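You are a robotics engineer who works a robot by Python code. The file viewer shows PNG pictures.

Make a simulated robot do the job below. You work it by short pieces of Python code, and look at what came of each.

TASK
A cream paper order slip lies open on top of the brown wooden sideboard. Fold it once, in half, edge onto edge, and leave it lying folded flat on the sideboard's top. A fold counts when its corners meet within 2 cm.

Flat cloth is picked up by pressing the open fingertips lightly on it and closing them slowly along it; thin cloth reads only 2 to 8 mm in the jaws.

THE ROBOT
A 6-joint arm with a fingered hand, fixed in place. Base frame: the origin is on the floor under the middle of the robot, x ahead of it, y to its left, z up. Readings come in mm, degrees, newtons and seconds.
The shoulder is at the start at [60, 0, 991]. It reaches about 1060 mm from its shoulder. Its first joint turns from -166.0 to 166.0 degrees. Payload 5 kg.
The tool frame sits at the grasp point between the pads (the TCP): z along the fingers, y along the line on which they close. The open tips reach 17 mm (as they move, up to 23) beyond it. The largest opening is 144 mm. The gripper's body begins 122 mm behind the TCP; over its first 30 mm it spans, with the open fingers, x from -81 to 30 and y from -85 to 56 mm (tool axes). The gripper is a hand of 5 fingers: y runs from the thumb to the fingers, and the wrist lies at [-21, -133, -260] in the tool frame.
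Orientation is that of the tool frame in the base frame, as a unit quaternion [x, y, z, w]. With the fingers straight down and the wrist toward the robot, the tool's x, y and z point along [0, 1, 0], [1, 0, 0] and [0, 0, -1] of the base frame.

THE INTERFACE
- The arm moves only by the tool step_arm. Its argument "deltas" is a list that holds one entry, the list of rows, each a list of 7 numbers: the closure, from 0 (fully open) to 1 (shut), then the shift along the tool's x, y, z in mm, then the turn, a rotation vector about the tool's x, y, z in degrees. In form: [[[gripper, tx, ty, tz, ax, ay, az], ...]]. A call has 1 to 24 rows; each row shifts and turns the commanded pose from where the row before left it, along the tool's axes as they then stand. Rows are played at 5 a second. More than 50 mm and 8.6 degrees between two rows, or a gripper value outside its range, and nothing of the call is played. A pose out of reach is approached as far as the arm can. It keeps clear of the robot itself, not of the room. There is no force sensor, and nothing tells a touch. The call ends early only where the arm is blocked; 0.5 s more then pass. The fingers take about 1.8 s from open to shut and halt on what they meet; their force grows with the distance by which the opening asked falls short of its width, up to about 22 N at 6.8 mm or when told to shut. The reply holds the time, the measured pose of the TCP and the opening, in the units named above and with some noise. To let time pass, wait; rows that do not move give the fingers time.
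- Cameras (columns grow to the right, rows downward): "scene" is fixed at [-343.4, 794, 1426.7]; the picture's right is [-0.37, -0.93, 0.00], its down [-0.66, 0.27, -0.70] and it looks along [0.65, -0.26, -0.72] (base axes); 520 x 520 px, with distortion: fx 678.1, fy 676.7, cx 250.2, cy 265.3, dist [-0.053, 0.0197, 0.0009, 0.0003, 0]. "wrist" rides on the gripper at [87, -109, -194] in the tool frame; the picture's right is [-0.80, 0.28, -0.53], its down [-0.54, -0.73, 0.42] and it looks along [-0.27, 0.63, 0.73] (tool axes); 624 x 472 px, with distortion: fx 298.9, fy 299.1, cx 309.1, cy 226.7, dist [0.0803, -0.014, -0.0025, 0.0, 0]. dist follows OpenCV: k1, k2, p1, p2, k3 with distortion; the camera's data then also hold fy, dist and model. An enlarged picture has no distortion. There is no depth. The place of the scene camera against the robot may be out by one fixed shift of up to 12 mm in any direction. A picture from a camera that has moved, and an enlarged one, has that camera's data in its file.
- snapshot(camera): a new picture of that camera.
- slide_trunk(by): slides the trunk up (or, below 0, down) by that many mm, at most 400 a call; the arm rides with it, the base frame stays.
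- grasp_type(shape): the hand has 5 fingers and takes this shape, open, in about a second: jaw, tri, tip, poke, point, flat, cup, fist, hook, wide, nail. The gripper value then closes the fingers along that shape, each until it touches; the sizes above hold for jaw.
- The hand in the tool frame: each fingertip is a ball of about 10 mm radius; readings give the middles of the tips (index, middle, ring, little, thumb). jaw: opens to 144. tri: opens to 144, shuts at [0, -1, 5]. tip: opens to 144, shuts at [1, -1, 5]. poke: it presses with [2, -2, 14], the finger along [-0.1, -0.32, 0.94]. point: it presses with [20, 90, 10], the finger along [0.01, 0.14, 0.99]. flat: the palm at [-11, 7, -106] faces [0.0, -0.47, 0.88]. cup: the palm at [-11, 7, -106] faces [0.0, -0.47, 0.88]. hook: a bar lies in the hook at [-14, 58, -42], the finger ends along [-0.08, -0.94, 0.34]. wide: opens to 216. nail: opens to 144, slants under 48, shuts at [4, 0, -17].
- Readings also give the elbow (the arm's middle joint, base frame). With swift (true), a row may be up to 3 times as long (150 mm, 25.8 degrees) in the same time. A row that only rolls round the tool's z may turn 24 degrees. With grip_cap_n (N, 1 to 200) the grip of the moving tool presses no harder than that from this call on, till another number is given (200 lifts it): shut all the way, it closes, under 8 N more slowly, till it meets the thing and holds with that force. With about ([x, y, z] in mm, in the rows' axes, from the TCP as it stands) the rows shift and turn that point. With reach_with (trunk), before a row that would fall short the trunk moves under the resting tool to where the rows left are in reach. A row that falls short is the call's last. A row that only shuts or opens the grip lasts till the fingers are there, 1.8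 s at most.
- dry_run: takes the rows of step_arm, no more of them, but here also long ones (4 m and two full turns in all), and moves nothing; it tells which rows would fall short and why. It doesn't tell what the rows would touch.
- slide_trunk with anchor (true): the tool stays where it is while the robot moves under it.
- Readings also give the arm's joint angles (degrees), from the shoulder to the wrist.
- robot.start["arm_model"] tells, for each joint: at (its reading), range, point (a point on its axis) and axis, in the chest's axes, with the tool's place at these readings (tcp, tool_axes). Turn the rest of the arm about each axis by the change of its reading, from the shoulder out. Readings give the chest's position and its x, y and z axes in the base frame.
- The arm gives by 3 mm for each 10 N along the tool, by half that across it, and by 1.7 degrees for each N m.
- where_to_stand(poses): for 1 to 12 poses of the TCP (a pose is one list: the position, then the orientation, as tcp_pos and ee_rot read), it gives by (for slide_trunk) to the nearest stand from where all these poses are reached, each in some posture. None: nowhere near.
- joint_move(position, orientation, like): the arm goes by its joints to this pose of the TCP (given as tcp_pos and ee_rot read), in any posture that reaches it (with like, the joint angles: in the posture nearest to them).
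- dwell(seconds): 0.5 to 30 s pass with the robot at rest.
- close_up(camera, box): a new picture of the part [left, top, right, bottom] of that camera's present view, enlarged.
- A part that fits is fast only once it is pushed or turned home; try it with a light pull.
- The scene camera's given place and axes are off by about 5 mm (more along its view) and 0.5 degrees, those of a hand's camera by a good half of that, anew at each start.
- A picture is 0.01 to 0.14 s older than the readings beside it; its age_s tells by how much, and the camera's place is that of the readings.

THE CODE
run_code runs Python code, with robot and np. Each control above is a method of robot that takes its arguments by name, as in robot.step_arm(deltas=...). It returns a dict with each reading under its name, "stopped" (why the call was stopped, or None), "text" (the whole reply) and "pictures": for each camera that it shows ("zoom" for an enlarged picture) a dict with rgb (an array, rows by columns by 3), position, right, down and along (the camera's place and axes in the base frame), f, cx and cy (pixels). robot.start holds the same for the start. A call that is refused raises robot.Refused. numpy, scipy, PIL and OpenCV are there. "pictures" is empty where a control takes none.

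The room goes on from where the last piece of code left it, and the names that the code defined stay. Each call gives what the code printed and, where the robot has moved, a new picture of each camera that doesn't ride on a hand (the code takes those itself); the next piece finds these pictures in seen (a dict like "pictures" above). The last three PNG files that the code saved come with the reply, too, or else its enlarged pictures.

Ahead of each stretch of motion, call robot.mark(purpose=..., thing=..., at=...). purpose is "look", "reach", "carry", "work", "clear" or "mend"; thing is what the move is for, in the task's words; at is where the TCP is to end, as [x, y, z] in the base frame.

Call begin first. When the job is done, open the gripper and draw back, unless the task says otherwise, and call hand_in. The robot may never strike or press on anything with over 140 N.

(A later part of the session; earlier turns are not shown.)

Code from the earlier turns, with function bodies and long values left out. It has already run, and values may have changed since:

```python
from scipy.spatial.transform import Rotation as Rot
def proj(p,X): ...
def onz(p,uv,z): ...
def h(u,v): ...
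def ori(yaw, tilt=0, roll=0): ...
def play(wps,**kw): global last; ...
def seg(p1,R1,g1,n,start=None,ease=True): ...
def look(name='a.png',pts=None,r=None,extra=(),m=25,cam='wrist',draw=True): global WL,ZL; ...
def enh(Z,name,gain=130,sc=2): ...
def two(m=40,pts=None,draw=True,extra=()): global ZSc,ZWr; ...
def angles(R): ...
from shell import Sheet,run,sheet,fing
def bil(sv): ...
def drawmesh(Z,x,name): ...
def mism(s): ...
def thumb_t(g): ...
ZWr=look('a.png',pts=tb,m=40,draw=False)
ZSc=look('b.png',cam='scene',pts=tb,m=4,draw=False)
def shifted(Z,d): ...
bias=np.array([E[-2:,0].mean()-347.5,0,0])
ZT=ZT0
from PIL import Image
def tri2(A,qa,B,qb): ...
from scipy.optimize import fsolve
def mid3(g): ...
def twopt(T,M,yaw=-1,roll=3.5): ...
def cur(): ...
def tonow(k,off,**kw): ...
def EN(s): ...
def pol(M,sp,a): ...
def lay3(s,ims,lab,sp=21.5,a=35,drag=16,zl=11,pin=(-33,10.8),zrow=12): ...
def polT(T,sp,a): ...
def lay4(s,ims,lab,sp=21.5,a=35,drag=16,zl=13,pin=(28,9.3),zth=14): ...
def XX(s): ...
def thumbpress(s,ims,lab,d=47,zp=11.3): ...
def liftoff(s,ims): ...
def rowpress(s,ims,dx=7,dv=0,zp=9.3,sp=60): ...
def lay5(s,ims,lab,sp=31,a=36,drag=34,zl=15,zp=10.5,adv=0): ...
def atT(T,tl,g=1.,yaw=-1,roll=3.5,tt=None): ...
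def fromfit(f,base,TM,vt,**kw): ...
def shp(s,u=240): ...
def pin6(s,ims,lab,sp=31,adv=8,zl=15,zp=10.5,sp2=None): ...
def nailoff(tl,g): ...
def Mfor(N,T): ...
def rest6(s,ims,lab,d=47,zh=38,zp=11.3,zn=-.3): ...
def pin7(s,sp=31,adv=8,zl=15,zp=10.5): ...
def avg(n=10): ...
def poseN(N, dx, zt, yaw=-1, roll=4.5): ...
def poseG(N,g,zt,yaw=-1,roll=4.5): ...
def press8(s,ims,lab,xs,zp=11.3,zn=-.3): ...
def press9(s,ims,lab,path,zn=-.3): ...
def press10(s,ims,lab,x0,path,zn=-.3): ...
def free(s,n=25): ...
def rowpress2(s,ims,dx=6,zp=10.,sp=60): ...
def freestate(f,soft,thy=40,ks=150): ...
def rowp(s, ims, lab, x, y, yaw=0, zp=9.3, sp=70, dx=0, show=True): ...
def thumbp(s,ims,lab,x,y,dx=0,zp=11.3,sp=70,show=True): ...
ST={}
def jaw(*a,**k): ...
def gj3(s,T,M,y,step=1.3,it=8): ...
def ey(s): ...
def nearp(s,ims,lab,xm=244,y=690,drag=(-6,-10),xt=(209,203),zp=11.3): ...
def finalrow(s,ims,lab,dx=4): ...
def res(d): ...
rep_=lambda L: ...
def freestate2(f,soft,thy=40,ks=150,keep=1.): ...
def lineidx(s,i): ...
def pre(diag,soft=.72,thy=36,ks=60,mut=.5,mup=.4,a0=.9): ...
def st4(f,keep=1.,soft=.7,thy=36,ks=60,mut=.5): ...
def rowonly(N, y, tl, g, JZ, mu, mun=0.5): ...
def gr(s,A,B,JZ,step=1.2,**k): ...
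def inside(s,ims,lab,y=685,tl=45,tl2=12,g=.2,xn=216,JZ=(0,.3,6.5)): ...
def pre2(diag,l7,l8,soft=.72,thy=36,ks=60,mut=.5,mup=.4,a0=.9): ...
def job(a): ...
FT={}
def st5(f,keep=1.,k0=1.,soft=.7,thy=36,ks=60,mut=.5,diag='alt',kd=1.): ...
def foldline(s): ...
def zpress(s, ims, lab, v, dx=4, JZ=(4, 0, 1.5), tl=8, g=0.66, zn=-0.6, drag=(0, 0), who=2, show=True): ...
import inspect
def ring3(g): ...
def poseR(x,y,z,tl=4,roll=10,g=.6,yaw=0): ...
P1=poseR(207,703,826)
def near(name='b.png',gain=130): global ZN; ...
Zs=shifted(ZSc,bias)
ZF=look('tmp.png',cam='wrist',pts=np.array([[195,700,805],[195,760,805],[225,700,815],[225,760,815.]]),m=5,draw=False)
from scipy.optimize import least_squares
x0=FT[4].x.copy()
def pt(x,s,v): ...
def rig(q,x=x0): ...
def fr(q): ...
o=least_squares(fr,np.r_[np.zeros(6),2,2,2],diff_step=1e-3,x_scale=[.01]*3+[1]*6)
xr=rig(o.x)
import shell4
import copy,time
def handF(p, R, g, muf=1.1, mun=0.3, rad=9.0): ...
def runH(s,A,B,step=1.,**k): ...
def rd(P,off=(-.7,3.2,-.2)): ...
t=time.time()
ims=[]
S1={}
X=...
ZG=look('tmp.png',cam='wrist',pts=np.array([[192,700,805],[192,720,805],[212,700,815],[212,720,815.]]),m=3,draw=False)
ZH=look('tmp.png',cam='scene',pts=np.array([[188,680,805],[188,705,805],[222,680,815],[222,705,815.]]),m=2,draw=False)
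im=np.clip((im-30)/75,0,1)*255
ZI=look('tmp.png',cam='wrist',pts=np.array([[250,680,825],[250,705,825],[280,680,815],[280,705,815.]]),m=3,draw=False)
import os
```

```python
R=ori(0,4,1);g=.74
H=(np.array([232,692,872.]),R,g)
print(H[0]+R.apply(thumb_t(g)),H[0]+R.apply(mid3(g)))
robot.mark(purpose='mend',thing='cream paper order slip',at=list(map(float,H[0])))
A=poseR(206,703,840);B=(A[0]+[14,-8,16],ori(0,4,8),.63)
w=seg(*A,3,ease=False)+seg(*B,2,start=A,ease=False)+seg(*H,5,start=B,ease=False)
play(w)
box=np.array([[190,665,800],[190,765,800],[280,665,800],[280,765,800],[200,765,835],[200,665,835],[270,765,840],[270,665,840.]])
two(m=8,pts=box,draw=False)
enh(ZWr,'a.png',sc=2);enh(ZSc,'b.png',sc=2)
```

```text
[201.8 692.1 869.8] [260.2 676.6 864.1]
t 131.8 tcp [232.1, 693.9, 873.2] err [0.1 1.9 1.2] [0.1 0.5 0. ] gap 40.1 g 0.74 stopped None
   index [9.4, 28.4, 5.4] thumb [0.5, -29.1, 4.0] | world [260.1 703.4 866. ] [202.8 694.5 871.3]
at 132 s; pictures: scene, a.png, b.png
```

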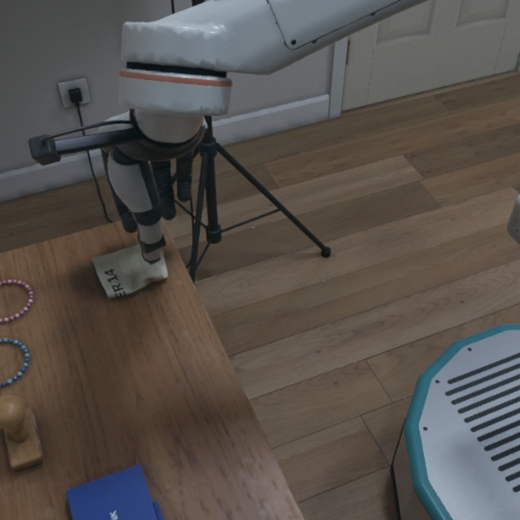

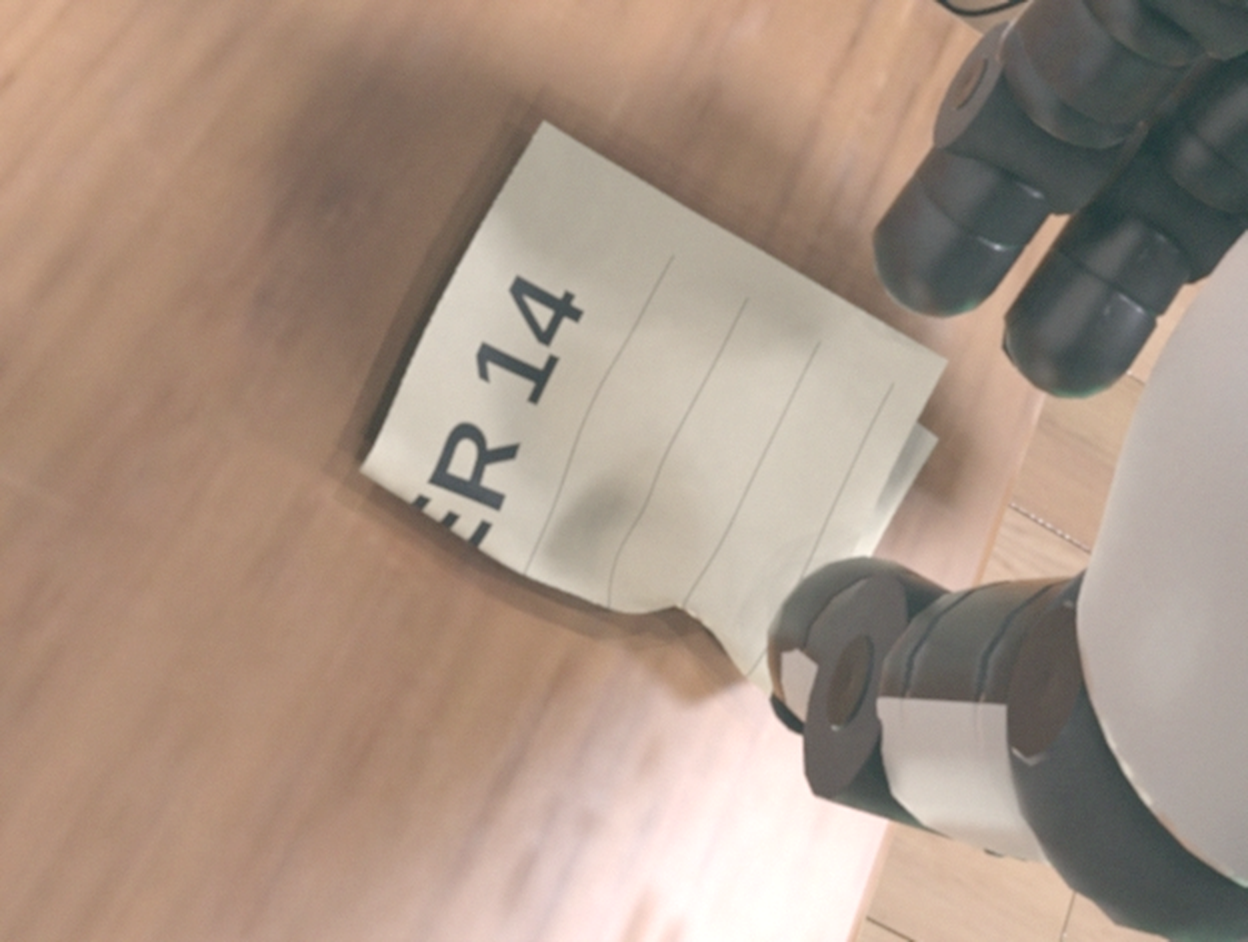

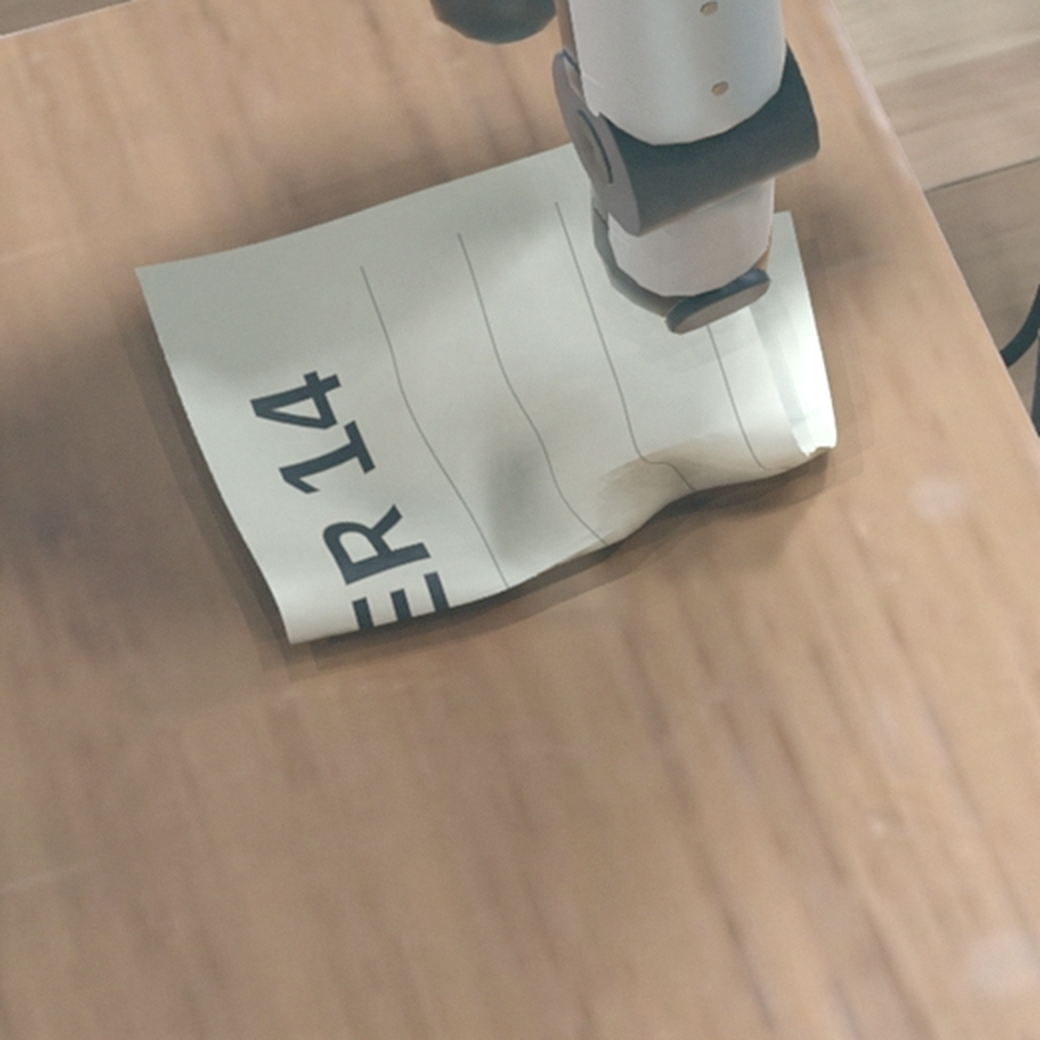

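```python
Zs=shifted(ZSc,bias);Zw=ZWr
pairs={'top far':((545,121),(136,268),(63.5,38.1)),'l9 end':((672,256),(362,267),(56,9.1)),'l-4 end':((747,298),(459,234),(56,-4.6)),'l-18 end':((819,342),(557,202),(56,-18.3)),'bot near':((938,437),(790,212),(-63.5,-38.1)),'far fold':((361,468),(291,643),(1,38.1)),'l9 fold':((526,572),(508,588),(1,9.1)),'l-4 fold':((610,608),(604,543),(0,-4.6)),'l-18 crest':((686,600),(641,455),(8,-18.3))}
Pm=[];Pw=[]
for k,(a,b,sv) in pairs.items():
    X,e=tri2(Zw,a,Zs,b);print(k,X,e,'old',pt(x0,*sv));Pm.append(pt(x0,*sv));Pw.append(X)
Pm=np.array(Pm);Pw=np.array(Pw)
def pl(q,x):
    c=np.array([230,710,0.]);return Rot.from_euler('z',q[0],degrees=True).apply(x-c)+c+[q[1],q[2],0]
o=least_squares(lambda q:(pl(q,Pm)-Pw).ravel(),[0,0,0],loss='soft_l1');print(o.x,(pl(o.x,Pm)-Pw).round(1))
x1=pl(o.x,x0);q1=o.x
ZH=look('c.png',cam='scene',pts=np.array([[195,672,803],[195,725,803],[225,672,830],[225,725,830.]]),m=2,draw=False)
im=ZH['rgb'].astype(float);im=np.clip((im-25)/95,0,1)*255;Image.fromarray(im.astype(np.uint8)).resize((1040,1040),Image.LANCZOS).save('c.png')
drawmesh(Zs,x1,'b.png');drawmesh(Zw,x1,'a.png')
```

```text
top far [267.2 755.6 827.6] 2.1 old [251.9 757.  825.2]
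l9 end [262.4 727.2 820.8] 2.5 old [249.8 727.9 819.2]
l-4 end [262.6 713.6 821.5] 2.4 old [250.6 714.4 821.2]
l-18 end [262.  700.  822.7] 2.6 old [251.2 700.8 822.8]
bot near [268.2 667.2 802.4] 2.2 old [256.8 666.4 802.5]
far fold [214.9 751.1 805.5] 2.1 old [200.5 747.6 802.5]
l9 fold [213.1 722.4 805.6] 2.1 old [199.6 719.  805.8]
l-4 fold [213.6 709.  808. ] 2.2 old [199.8 705.7 808.7]
l-18 crest [216.8 701.7 818.7] 2.3 old [204.2 697.9 820.5]
[-3.7 12.5  1.2] [[ 0.2  1.1 -2.4]
 [ 1.   0.6 -1.6]
 [ 0.7  0.6 -0.3]
 [ 1.1  0.6  0.1]
 [-1.7 -1.2  0.1]
 [ 0.5 -0.5 -3. ]
 [-0.4 -0.3  0.2]
 [-1.5 -0.2  0.7]
 [-0.8 -0.9  1.8]]
at 132 s; pictures: c.png, b.png, a.png
```

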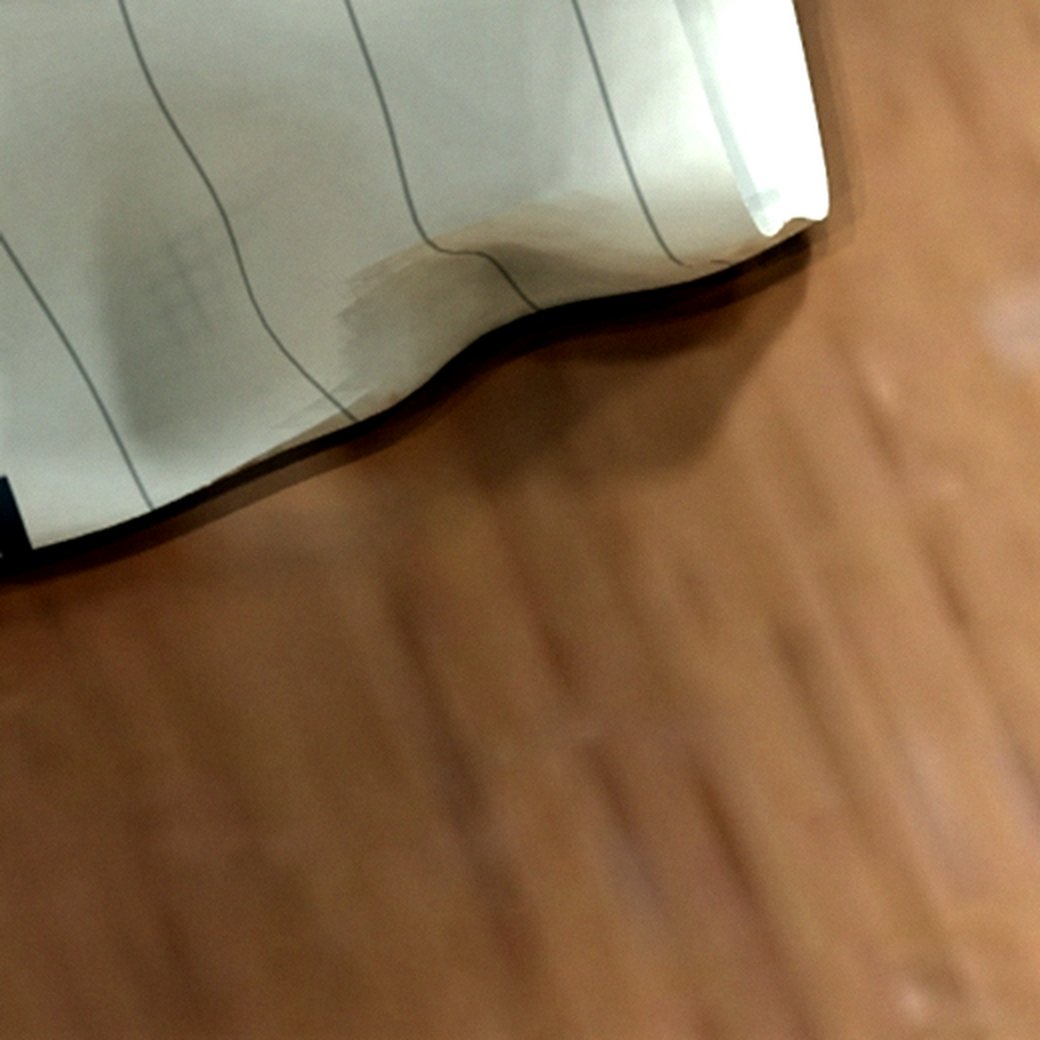

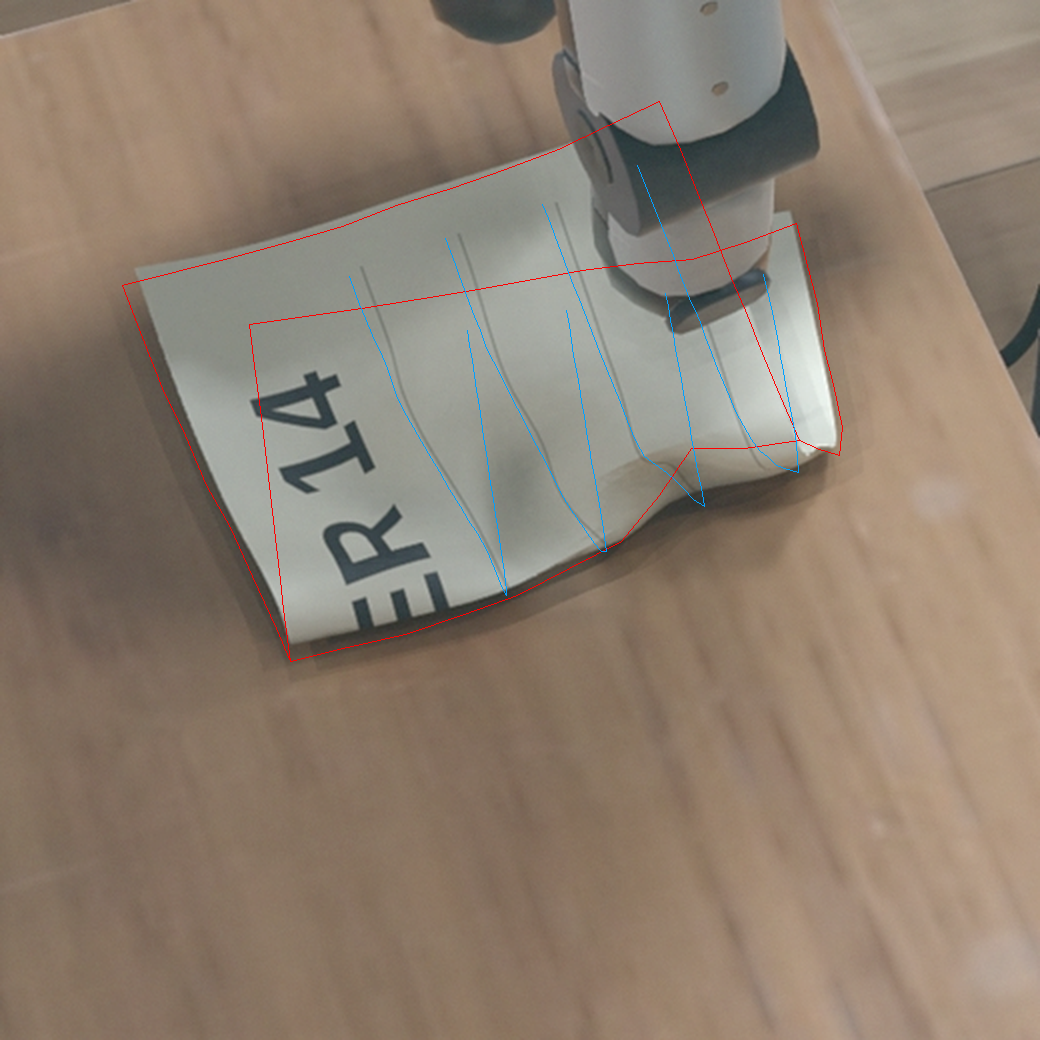

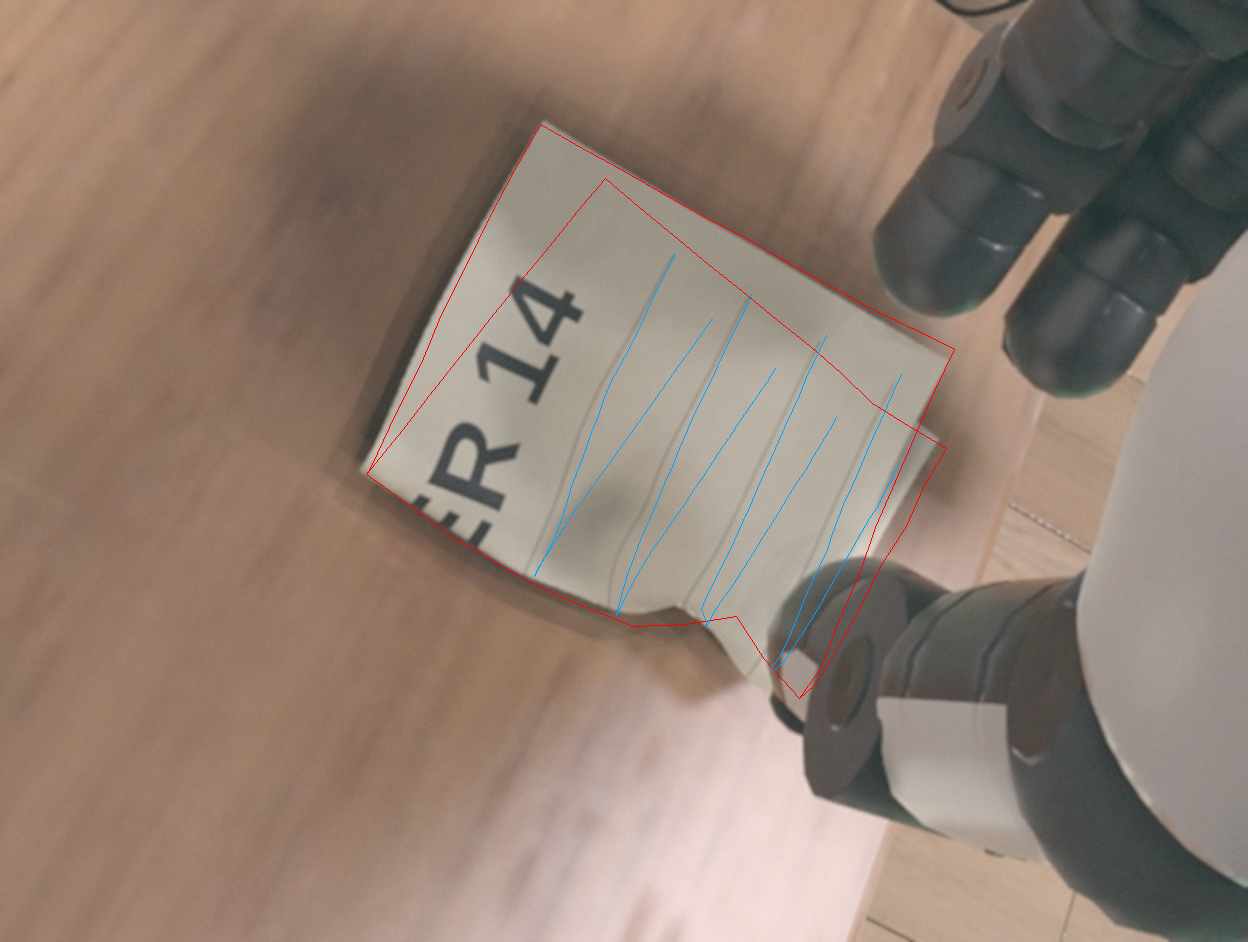

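```python
for k in 'ABC':
    print(k);print(ST[k].creases()[5:12].round().astype(int))
    X=XX(ST[k]);print(X[6:11,0][:,[0,2]].round().tolist(),X[6:11,2][:,[0,2]].round().tolist())
import os;print(os.cpu_count())
```

```text
A
[[ 21 -14 -14  -4  -4   0   0   0   0   0]
 [ 57  57  45  45  10  10   1   1  16  16]
 [  4  -1   0  31  31  29  29   1   1 -29]
 [ 14  14  23  22 126 126 104 104  99  99]
 [ 73  95  95  23  23  31  31  68  68  74]
 [ -4  -4  -1  -1  -1  -1  -9  -9   0   0]
 [  9   8   8  -1  -1  -1  -1  -3  -3   7]]
[[210.0, 8.0], [207.0, 15.0], [204.0, 22.0], [209.0, 28.0], [216.0, 27.0]] [[210.0, 2.0], [210.0, 10.0], [210.0, 17.0], [208.0, 24.0], [215.0, 26.0]]
B
[[ 12 -19 -18 -18 -18  -6  -6   0   0   1]
 [ 54  54  48  48  10  10   0   0   0   0]
 [  1   5   8  45  47  36  36  18  18  21]
 [ 23  23  17  17 113 113  97  97  77  77]
 [ 75  98  97  48  48  39  41  69  68  77]
 [  0   0  -1  -1 -16 -15  -8  -8  -1  -1]
 [  5   5   5  11  11   4   4  -4  -4  12]]
[[210.0, 5.0], [207.0, 12.0], [203.0, 19.0], [205.0, 26.0], [212.0, 27.0]] [[211.0, 1.0], [209.0, 8.0], [208.0, 16.0], [204.0, 22.0], [211.0, 26.0]]
C
[[ -2 -14 -18 -18 -16 -10  -3   0   0   1]
 [ 40  70  49  24  12   7   3   0   0   0]
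 [  9  21   2  21  34  34  25  18  20  20]
 [ 32 -10  12  50 100  87  86  87  79  65]
 [ 69  65 103  81  35  13  46  59  63  66]
 [ -4   1   3 -14 -25  -5  -4  -5  -5 -10]
 [  4   6   2  -2   6  14   6  -2  -3   3]]
[[211.0, 6.0], [207.0, 13.0], [203.0, 19.0], [206.0, 26.0], [214.0, 27.0]] [[211.0, 1.0], [210.0, 8.0], [208.0, 16.0], [205.0, 23.0], [212.0, 25.0]]
2
at 132 s; pictures: none, as the robot has not moved
```

```python
def idx3(g):return np.array([9.3,82.2-72*g,5.7])
def poseIT(I,T,roll=0,q0=(0,10,.8)):
    # index ball centre I, thumb centre T
    I=np.array(I,float);T=np.array(T,float)
    def f(q):return ori(q[0],q[1],roll).apply(idx3(q[2])-thumb_t(q[2]))-(I-T)
    q=fsolve(f,q0);R=ori(q[0],q[1],roll);return T-R.apply(thumb_t(q[2])),R,float(q[2])
def poseNT(N,T,roll=0):
    # index nail's lowest point at N, thumb centre T
    P=poseIT(np.array(N,float)+[-2,0,10.6],T,roll)
    for _ in range(4):
        yw,tl,_r=angles(P[1]);o=nailoff(tl,P[2]);P=poseIT(np.array(N,float)-[o[0]*np.cos(np.radians(yw)),o[0]*np.sin(np.radians(yw)),o[1]],T,roll)
    return P
def moved(s,q):
    s=copy.deepcopy(s);s.x=pl(q,s.x);s.F=None;s.v=0*s.x;return s
def rep(s):
    X=XX(s);u=X[0,5]-X[4,5];u[2]=0;u/=np.linalg.norm(u);w=np.array([-u[1],u[0],0])
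    d=[X[-1,j]-X[0,j] for j in(0,-1)]
    return 'near %s far %s | fold i %s | h %s'%(np.round([d[0]@u,d[0]@w,d[0][2]]),np.round([d[1]@u,d[1]@w,d[1][2]]),''.join('%x'%i for i in (X@u).argmin(0)),X[8:11,[0,2,4,7,10],2].max(0).round())
def pinpress(s,N,T,roll=0,ims=None,lab='',drag=(0,0),zt=811.4,dT=(0,0)):
    N=np.array(N,float);T=np.array(T,float);d=np.array([drag[0],drag[1],0.]);T0=np.r_[T+dT,0]
    A=poseNT(np.r_[N,828]-d,T0+[0,0,848]-d,roll);B=poseNT(np.r_[N,ZT+.9],T0+[0,0,837],roll)
    s.F=None;s.v=0*s.x;runH(s,A,B);print(lab,'pin ',rep(s));ims.append(s.draw(lab+' pin'))
    for z,k in((828,.65),(819,.3),(zt,0)):
        C=poseNT(np.r_[N,ZT+.9],np.r_[T+np.array(dT)*k,z],roll);runH(s,B,C);B=C
    print(lab,'thumb',rep(s),np.round(angles(B[1])),round(B[2],2));ims.append(s.draw('thumb'))
    runH(s,B,(B[0]+[0,0,12],B[1],B[2]),1.2);runH(s,(B[0]+[0,0,12],B[1],B[2]),(B[0]+[0,0,40],B[1],B[2]),2.5);free(s,14)
    print(lab,'free ',rep(s),mism(s));ims.append(s.draw('free'))
ims=[];S2={};t=time.time()
for k in 'ABC':
    s=moved(ST[k],q1);pinpress(s,(256,708),(214,686),0,ims,k);S2[k]=s
sheet(ims,'a.png',3);print(time.time()-t)
```

```text
A pin  near [ 8. 16.  1.] far [-8. 15.  6.] | fold i 66678888888 | h [22. 22. 17. 18. 23.]
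A thumb near [ 8. 17.  1.] far [-11.  14.  11.] | fold i 66678888888 | h [20. 20. 15. 17. 25.] [16. -1. -0.] 0.85
A free  near [ 9. 18. 10.] far [-8. 15.  6.] | fold i 66678888888 | h [27. 23. 16. 13. 14.] [22.9 18.5 26.5]
B pin  near [ 3. 24. -0.] far [-1.  7.  9.] | fold i 66678888888 | h [19. 23. 18. 18. 24.]
B thumb near [ 3. 24. -1.] far [-0.  4. 16.] | fold i 77777788888 | h [12. 14. 15. 18. 24.] [16. -1. -0.] 0.85
B free  near [ 2. 18. -4.] far [-4.  7. 24.] | fold i 77777888888 | h [22. 23. 20. 16. 18.] [18.3 25.8 25.7]
C pin  near [ 7. 20. -0.] far [-10.  17.   7.] | fold i 67678888888 | h [23. 23. 16. 15. 17.]
C thumb near [ 6. 19.  3.] far [-5. 13. 14.] | fold i 66667778888 | h [ 8. 18. 19. 28. 41.] [16. -1. -0.] 0.85
C free  near [10. 20. -2.] far [-8. 18.  6.] | fold i 76667888888 | h [19. 23. 17. 16. 19.] [22.6 20.1 23.3]
41.31636381149292
at 132 s; pictures: a.png
```

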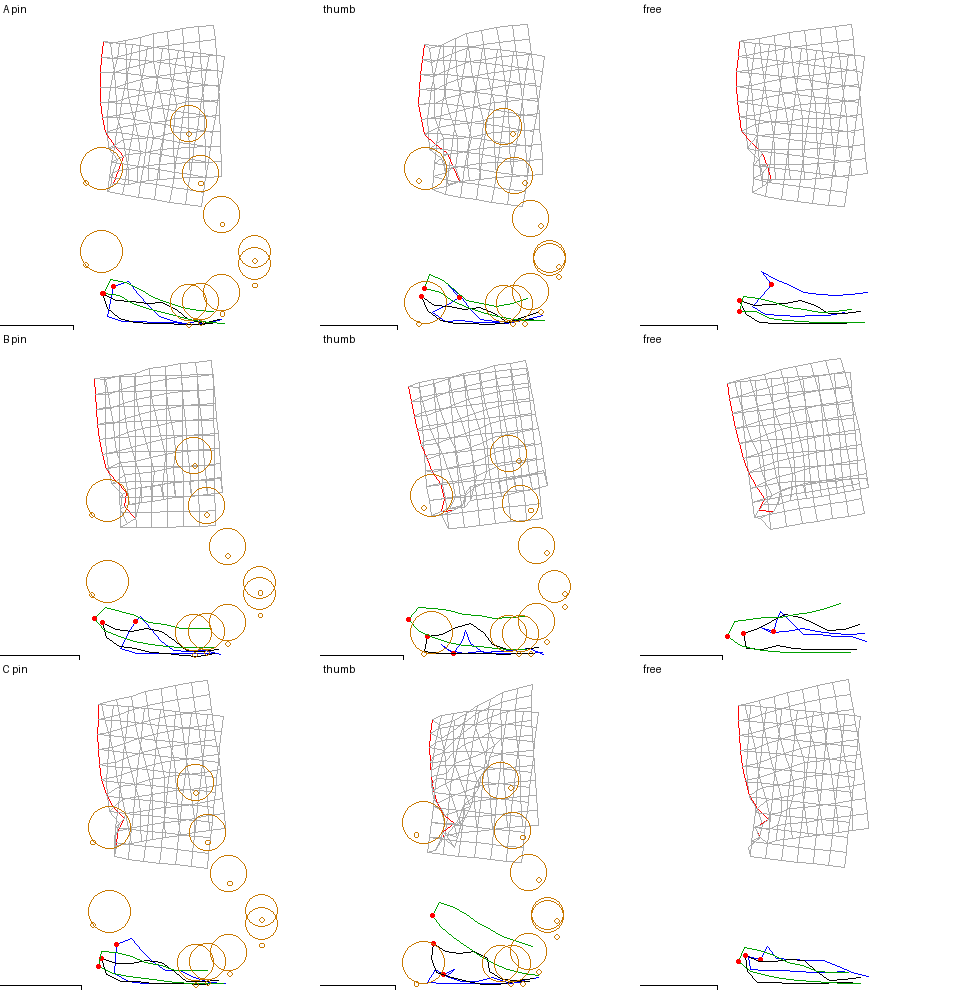

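```python
import multiprocessing as mp, io, contextlib, pickle
def par(fn,args):
    global _FN
    _FN=fn
    def work(a,conn):
        buf=io.StringIO()
        with contextlib.redirect_stdout(buf):
            try:r=fn(*a)
            except Exception as e:
                import traceback;print(traceback.format_exc());r=None
        conn.send((buf.getvalue(),r));conn.close()
    ctx=mp.get_context('fork');out=[]
    for i in range(0,len(args),2):
        ps=[]
        for a in args[i:i+2]:
            c1,c2=ctx.Pipe();p=ctx.Process(target=work,args=(a,c2));p.start();ps.append((p,c1))
        for p,c in ps:
            tx,r=c.recv();p.join();print(tx,end='');out.append(r)
    return out
def bpin(k,N,T,dT,roll=-3,s=None):
    s=moved(ST[k],q1) if s is None else s;ims=[]
    N=np.array(N,float);T=np.array(T,float);T0=np.r_[T+dT,0]
    A=poseNT(np.r_[N+[3,-3],828],T0+[0,0,852],roll);B=poseNT(np.r_[N,ZT+.2],T0+[0,0,839],roll)
    s.F=None;s.v=0*s.x;runH(s,A,B,2);print(k,'pin ',rep(s));ims.append(s.draw(k+' pin'))
    for z,kk in((828,.65),(819,.3),(811.4,0)):
        C=poseNT(np.r_[N,ZT+.2],np.r_[T+np.array(dT)*kk,z],roll);runH(s,B,C);B=C
        if z==819:ims.append(s.draw('half'))
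    print(k,'thumb',rep(s),np.round(angles(B[1])),round(B[2],2));ims.append(s.draw('thumb'))
    runH(s,B,(B[0]+[0,0,12],B[1],B[2]),1.2);runH(s,(B[0]+[0,0,12],B[1],B[2]),(B[0]+[0,0,40],B[1],B[2]),2.5);free(s,14)
    print(k,'free ',rep(s),mism(s));ims.append(s.draw('free'))
    return s,ims
t=time.time()
try:
    res=par(bpin,[(k,(265,669),(216,685),(1,4)) for k in 'ABC'])
except Exception as e:
    print('par failed',e);res=[bpin(k,(265,669),(216,685),(1,4)) for k in 'ABC']
sheet(sum([r[1] for r in res],[]),'a.png',4);print(time.time()-t)
```

```text
Process ForkProcess-2:
Traceback (most recent call last):
  File "code206", line 11, in work
    conn.send((buf.getvalue(),r));conn.close()
    ~~~~~~~~~^^^^^^^^^^^^^^^^^^^^
_pickle.PicklingError: Can't pickle <class 'shell4.Sheet'>: it's not the same object as shell4.Sheet
Process ForkProcess-1:
Traceback (most recent call last):
  File "code206", line 11, in work
    conn.send((buf.getvalue(),r));conn.close()
    ~~~~~~~~~^^^^^^^^^^^^^^^^^^^^
_pickle.PicklingError: Can't pickle <class 'shell4.Sheet'>: it's not the same object as shell4.Sheet
par failed 
A pin  near [ 6. 17. 27.] far [-10.  14.  21.] | fold i 88988888888 | h [27. 26. 19. 14. 17.]
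A thumb near [ 9. 18. 21.] far [-24.   5.   8.] | fold i 88999888888 | h [ 4. 14. 12. 12. 22.] [-28.  -1.  -3.] 0.82
A free  near [-17.  30.  -1.] far [-12. -11.  29.] | fold i 831039888889 | h [12. 17. 16. 25. 47.] [34.6 32.7 54.3]
B pin  near [-2. 16. 42.] far [-15.  13.  33.] | fold i 89988888889 | h [27. 26. 19. 12. 14.]
B thumb near [-7.  5. 22.] far [ 8. -8. 14.] | fold i 87777788888 | h [ 5.  5. 12. 27. 43.] [-28.  -1.  -3.] 0.82
B free  near [-16.  29.  36.] far [-5.  9. 26.] | fold i 77778888888 | h [23. 17. 14. 16. 22.] [48.6 27.9 46.7]
C pin  near [-0. 18. 40.] far [-13.  15.  26.] | fold i 88988888889 | h [27. 25. 18. 12. 13.]
C thumb near [-10.  21.  37.] far [-26.  14.  32.] | fold i 99998888899 | h [ 5. 10. 13.  9. 17.] [-28.  -1.  -3.] 0.82
C free  near [-11.  23.  47.] far [-33.  19.  33.] | fold i 99998888999 | h [17. 23. 24. 15. 12.] [53.6 50.9 55.3]
47.68325614929199
at 132 s; pictures: a.png
```

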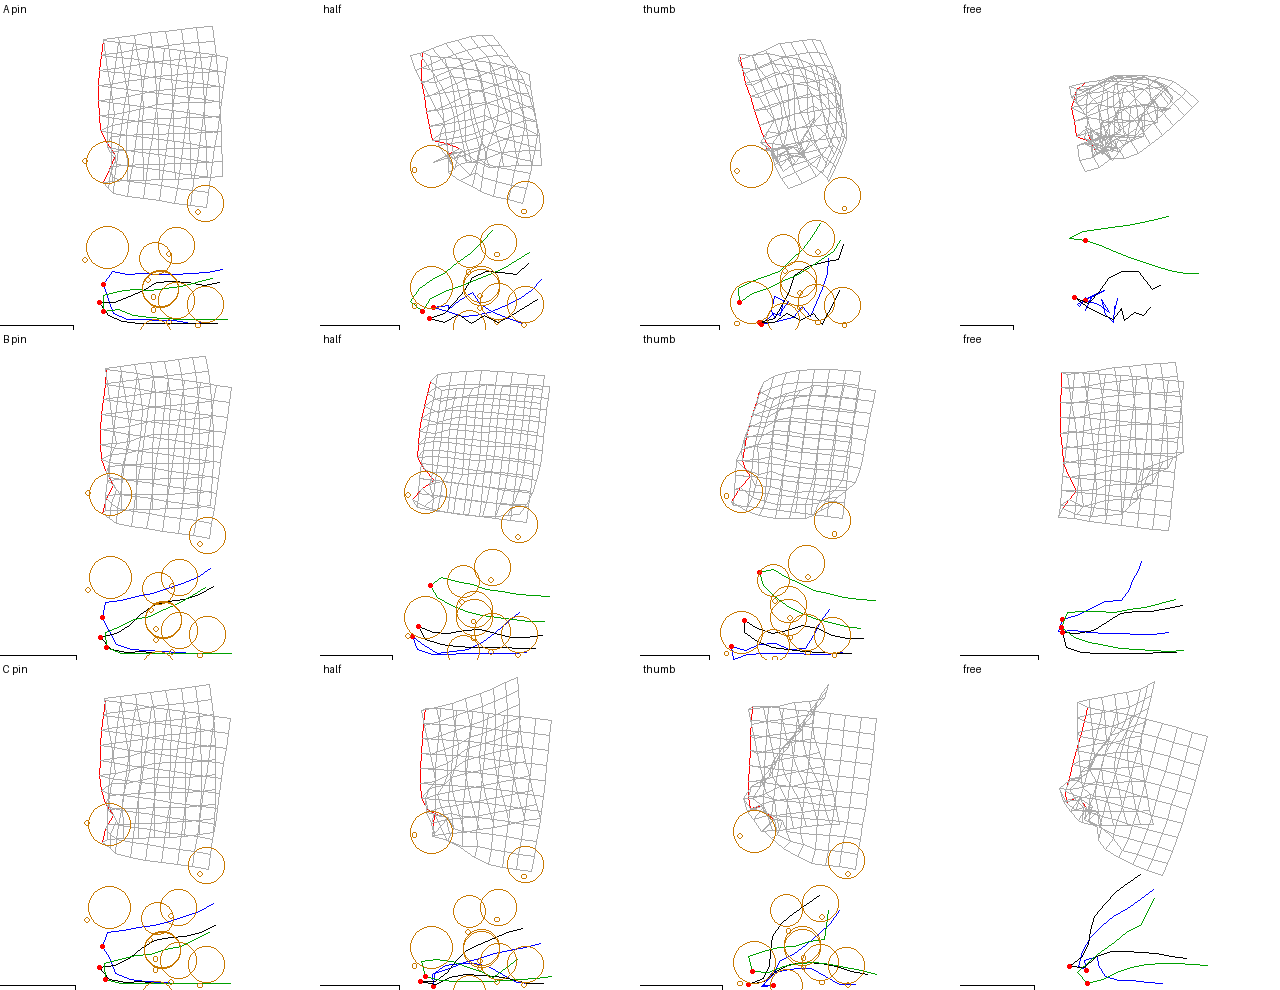

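```python
def handF(p,R,g,muf=1.1,mun=.6):
    T=np.array([[9.3,82.2-72*g,5.7],[-16.,81.5-72*g,5.8],[-38.9,83.2-72*g,0]])
    F=[];a=np.radians(15+20*g);up=R.apply([0,np.sin(a),-np.cos(a)])
    for t in T:F.append((p+R.apply(t)-[0,0,ZT],up,9.6,mun,50))
    a=np.radians(5+25*g);up=R.apply([0,-np.sin(a),-np.cos(a)]);F.append((p+R.apply(thumb_t(g))-[0,0,ZT],up,11.,muf,50))
    return F
ZP=ZT+9.6+2.25;ZTH=ZT+11+2.3
def mk(d):
    s=shell4.Sheet.__new__(shell4.Sheet);s.__dict__.update(copy.deepcopy(d));s.floor=None;return s
def dct(s):return {k:v for k,v in s.__dict__.items() if k!='floor'}
def path(s,W,roll,ims,lab,shots=()):
    A=poseIT(*W[0],roll);s.F=None;s.v=0*s.x
    for i,w in enumerate(W[1:]):
        B=poseIT(*w,roll);runH(s,A,B,1.2);A=B
        if i+1 in shots:print(lab,i+1,rep(s));ims.append(s.draw(lab+' %d'%(i+1)))
    runH(s,B,(B[0]+[0,0,10],B[1],B[2]),1.4);runH(s,(B[0]+[0,0,10],B[1],B[2]),(B[0]+[0,0,36],B[1],B[2]),3);free(s,14)
    print(lab,'free',rep(s),mism(s));ims.append(s.draw('free'))
def v2(k,I,T,zpin,lab=''):
    s=moved(ST[k],q1);ims=[]
    W=[((*I,838),(T[0]+1,T[1]+3,838)),((*I,822),(T[0]+1,T[1]+3,(838+zpin)/2)),((*I,ZP),(T[0],T[1]+2,zpin)),((*I,ZP),(T[0],T[1]+1,(zpin+ZTH)/2)),((*I,ZP),(*T,ZTH))]
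    path(s,W,0,ims,k+lab,(2,4));return dct(s),ims
t=time.time()
res=par(v2,[(k,(256,706),(218,688),z,' z%d'%z) for z in(829,822) for k in 'ABC'])
sheet(sum([r[1] for r in res],[]),'a.png',6);print(time.time()-t)
```

```text
A z829 2 near [-12.  -3.   0.] far [ 2. -7. 12.] | fold i 99998888888 | h [21. 18. 13. 10. 16.]
A z829 4 near [-10.  -2.  -0.] far [ 1. -4.  8.] | fold i 99998888888 | h [ 1.  5.  8.  6. 13.]
A z829 free near [-9.  2. 11.] far [-8.  2. 24.] | fold i 99998888888 | h [ 5. 13. 15.  7. 11.] [14.2 25.3 26.9]
B z829 2 near [-11.  13.   2.] far [-3.  3. 11.] | fold i 88788888888 | h [22. 17.  9.  7. 12.]
B z829 4 near [-8. 11.  0.] far [ 0. -2.  6.] | fold i 87778888888 | h [ 7.  4.  9. 25. 45.]
B z829 free near [-8.  9. -3.] far [ 0.  1. 12.] | fold i 87778888888 | h [18. 15. 10. 12. 19.] [13.  11.9 19.5]
C z829 2 near [-4. 10.  0.] far [-7.  8.  8.] | fold i 88988888888 | h [17. 20. 12.  9. 13.]
C z829 4 near [-2. 12.  1.] far [-9.  9.  8.] | fold i 99988888888 | h [ 4.  8. 10.  8. 14.]
C z829 free near [ 2. 25. 21.] far [-20.  19.  27.] | fold i 99998888899 | h [ 7. 15. 21. 11. 11.] [32.5 38.3 31.5]
A z822 2 near [ 3.  7. -9.] far [-7. 10. 10.] | fold i 89978888888 | h [10. 11. 14. 11. 15.]
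A z822 4 near [ 2.  8. -8.] far [-10.  11.  12.] | fold i 87978888889 | h [ 3.  6. 10.  6. 11.]
A z822 free near [ -8. -19.  32.] far [-43. -20.  32.] | fold i cc455ded101010 | h [25. 25. 25. 29. 36.] [37.8 57.4 57.8]
B z822 2 near [-14.   3.   1.] far [  4. -12.  11.] | fold i 88988888888 | h [11. 12. 12. 18. 32.]
B z822 4 near [-11.   4.   0.] far [  4. -10.   5.] | fold i 88788888888 | h [ 3.  3.  9. 23. 42.]
B z822 free near [-10.   8.   0.] far [ 2. -2. 17.] | fold i 88778888888 | h [16. 16. 11. 14. 22.] [12.4 17.6 22. ]
C z822 2 near [-4. 15. -3.] far [-12.  13.   9.] | fold i 99998888889 | h [11. 14. 10.  8. 14.]
C z822 4 near [-2. 16. -3.] far [-13.  12.  14.] | fold i 99988888899 | h [ 5.  4.  8.  8. 15.]
C z822 free near [-8. 14. 27.] far [-11.  10.  24.] | fold i 99988888889 | h [13. 10. 11. 10. 13.] [30.9 28.1 31.5]
21.145474433898926
at 132 s; pictures: a.png
```

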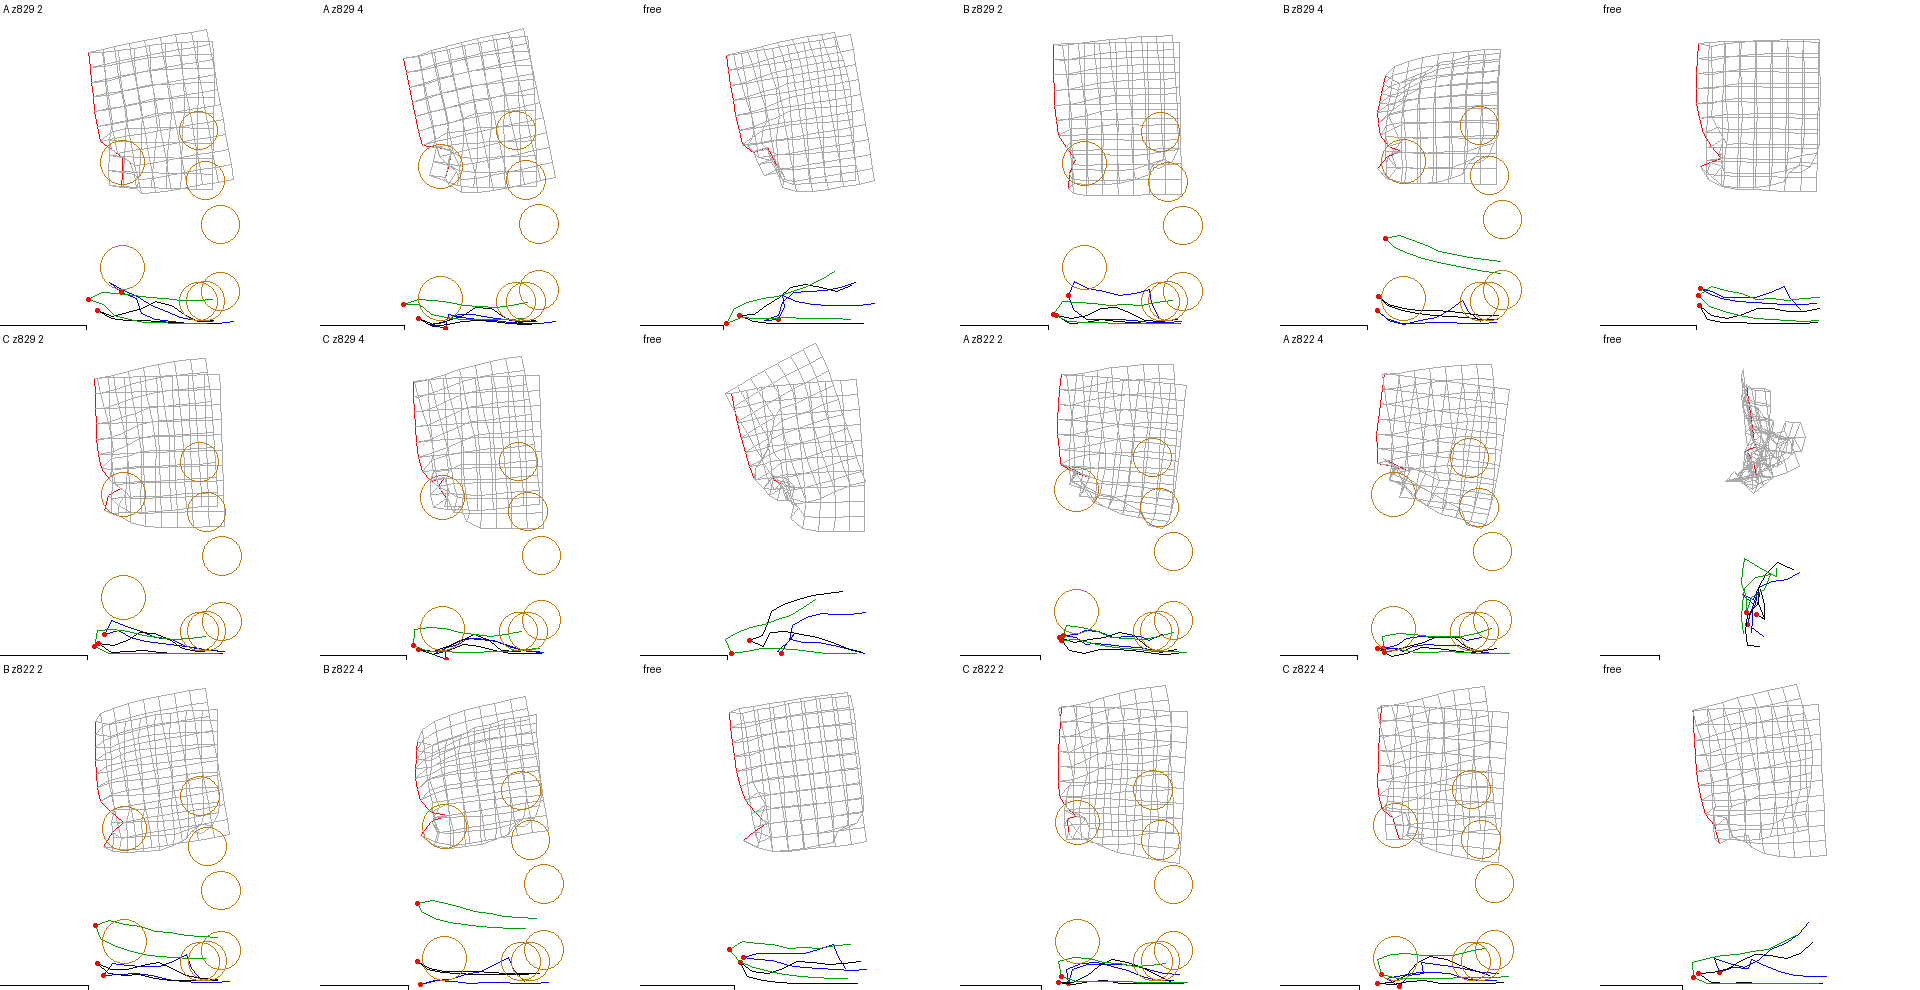

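```python
ZP1=ZT+9.6+1.2-.9;ZP=ZT+9.6+2.4-1.2;ZTH=ZT+11+2.4-.5
def v3(k,I,Ts,shots,lab='',roll=-4):
    s=moved(ST[k],q1);ims=[];T=Ts[0]
    W=[((I[0]+3,I[1]-4,838),(T[0],T[1],850)),((*I,ZP1),(T[0],T[1],838))]+[((*I,ZP1),T) for T in Ts]
    path(s,W,roll,ims,k+lab,shots);return dct(s),ims
t=time.time()
Ta=[(218,689,834),(213,688,828),(207,686,821),(204,684,816),(204,684,ZTH)]
Tb=Ta[:4]+[(212,684,816),(212,684,ZTH)]
res=par(v3,[(k,(264,669),T,sh,l) for T,sh,l in((Ta,(4,6),' a'),(Tb,(5,7),' b')) for k in 'ABC'])
sheet(sum([r[1] for r in res],[]),'a.png',6);print(time.time()-t)
```

```text
A a 4 near [-5. 13. 10.] far [-16.   4.  14.] | fold i 88998888899 | h [ 2. 17. 25. 36. 56.]
A a 6 near [-6. 13. 18.] far [-20. -26.  22.] | fold i 88998888899 | h [ 1. 15. 26. 43. 63.]
A a free near [ 1. 12.  3.] far [-11.  14.  18.] | fold i 88998888889 | h [20. 25. 18. 11. 12.] [12.8 25.  25.3]
B a 4 near [-21. -16.  31.] far [-24. -23.  50.] | fold i 99998888888 | h [ 7. 11. 15. 22. 35.]
B a 6 near [-28. -20.  26.] far [-41. -34.  48.] | fold i 99999888899 | h [ 1.  5. 12. 22. 36.]
B a free near [-18.   2.  44.] far [-19.   1.  47.] | fold i 99998888888 | h [20. 19. 16. 13. 18.] [48.  50.7 47.8]
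C a 4 near [-24.  -1.  43.] far [-29.  -3.  55.] | fold i 99998888899 | h [ 9. 13. 15. 14. 20.]
C a 6 near [-31. -14.  30.] far [-38. -27.  70.] | fold i 99999888899 | h [ 2.  7. 14. 21. 32.]
C a free near [-12.   7.  42.] far [-11.   6.  34.] | fold i 99998888888 | h [23. 22. 17. 11. 16.] [44.7 36.2 43.6]
A b 5 near [-6. 12. 17.] far [-19. -19.  21.] | fold i 88998888899 | h [ 2. 16. 27. 42. 62.]
A b 7 near [-5. 18. 18.] far [-13. -32.  22.] | fold i 88998888889 | h [ 1. 14. 26. 43. 64.]
A b free near [-2. 18. -6.] far [-13.  15.  22.] | fold i 88998888889 | h [21. 27. 20. 11. 13.] [18.6 29.9 28. ]
B b 5 near [-29. -20.  30.] far [-34. -30.  52.] | fold i 99998888889 | h [ 1.  8. 14. 22. 35.]
B b 7 near [-19. -19.  25.] far [-29. -32.  49.] | fold i 99998888889 | h [ 1.  5. 11. 20. 35.]
B b free near [-21.  -9.  37.] far [-16. -11.  53.] | fold i 99998888888 | h [15. 17. 16. 17. 26.] [43.4 56.5 54.6]
C b 5 near [-32. -11.  38.] far [-36. -18.  66.] | fold i 99999888899 | h [ 2.  9. 14. 18. 27.]
C b 7 near [-25. -12.  32.] far [-44. -27.  72.] | fold i 99999888999 | h [ 2.  6. 14. 22. 33.]
C b free near [-17.   6.  46.] far [-16.   5.  38.] | fold i 99998888888 | h [21. 20. 16. 11. 15.] [49.4 41.6 46.4]
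27.668322801589966
at 132 s; pictures: a.png
```

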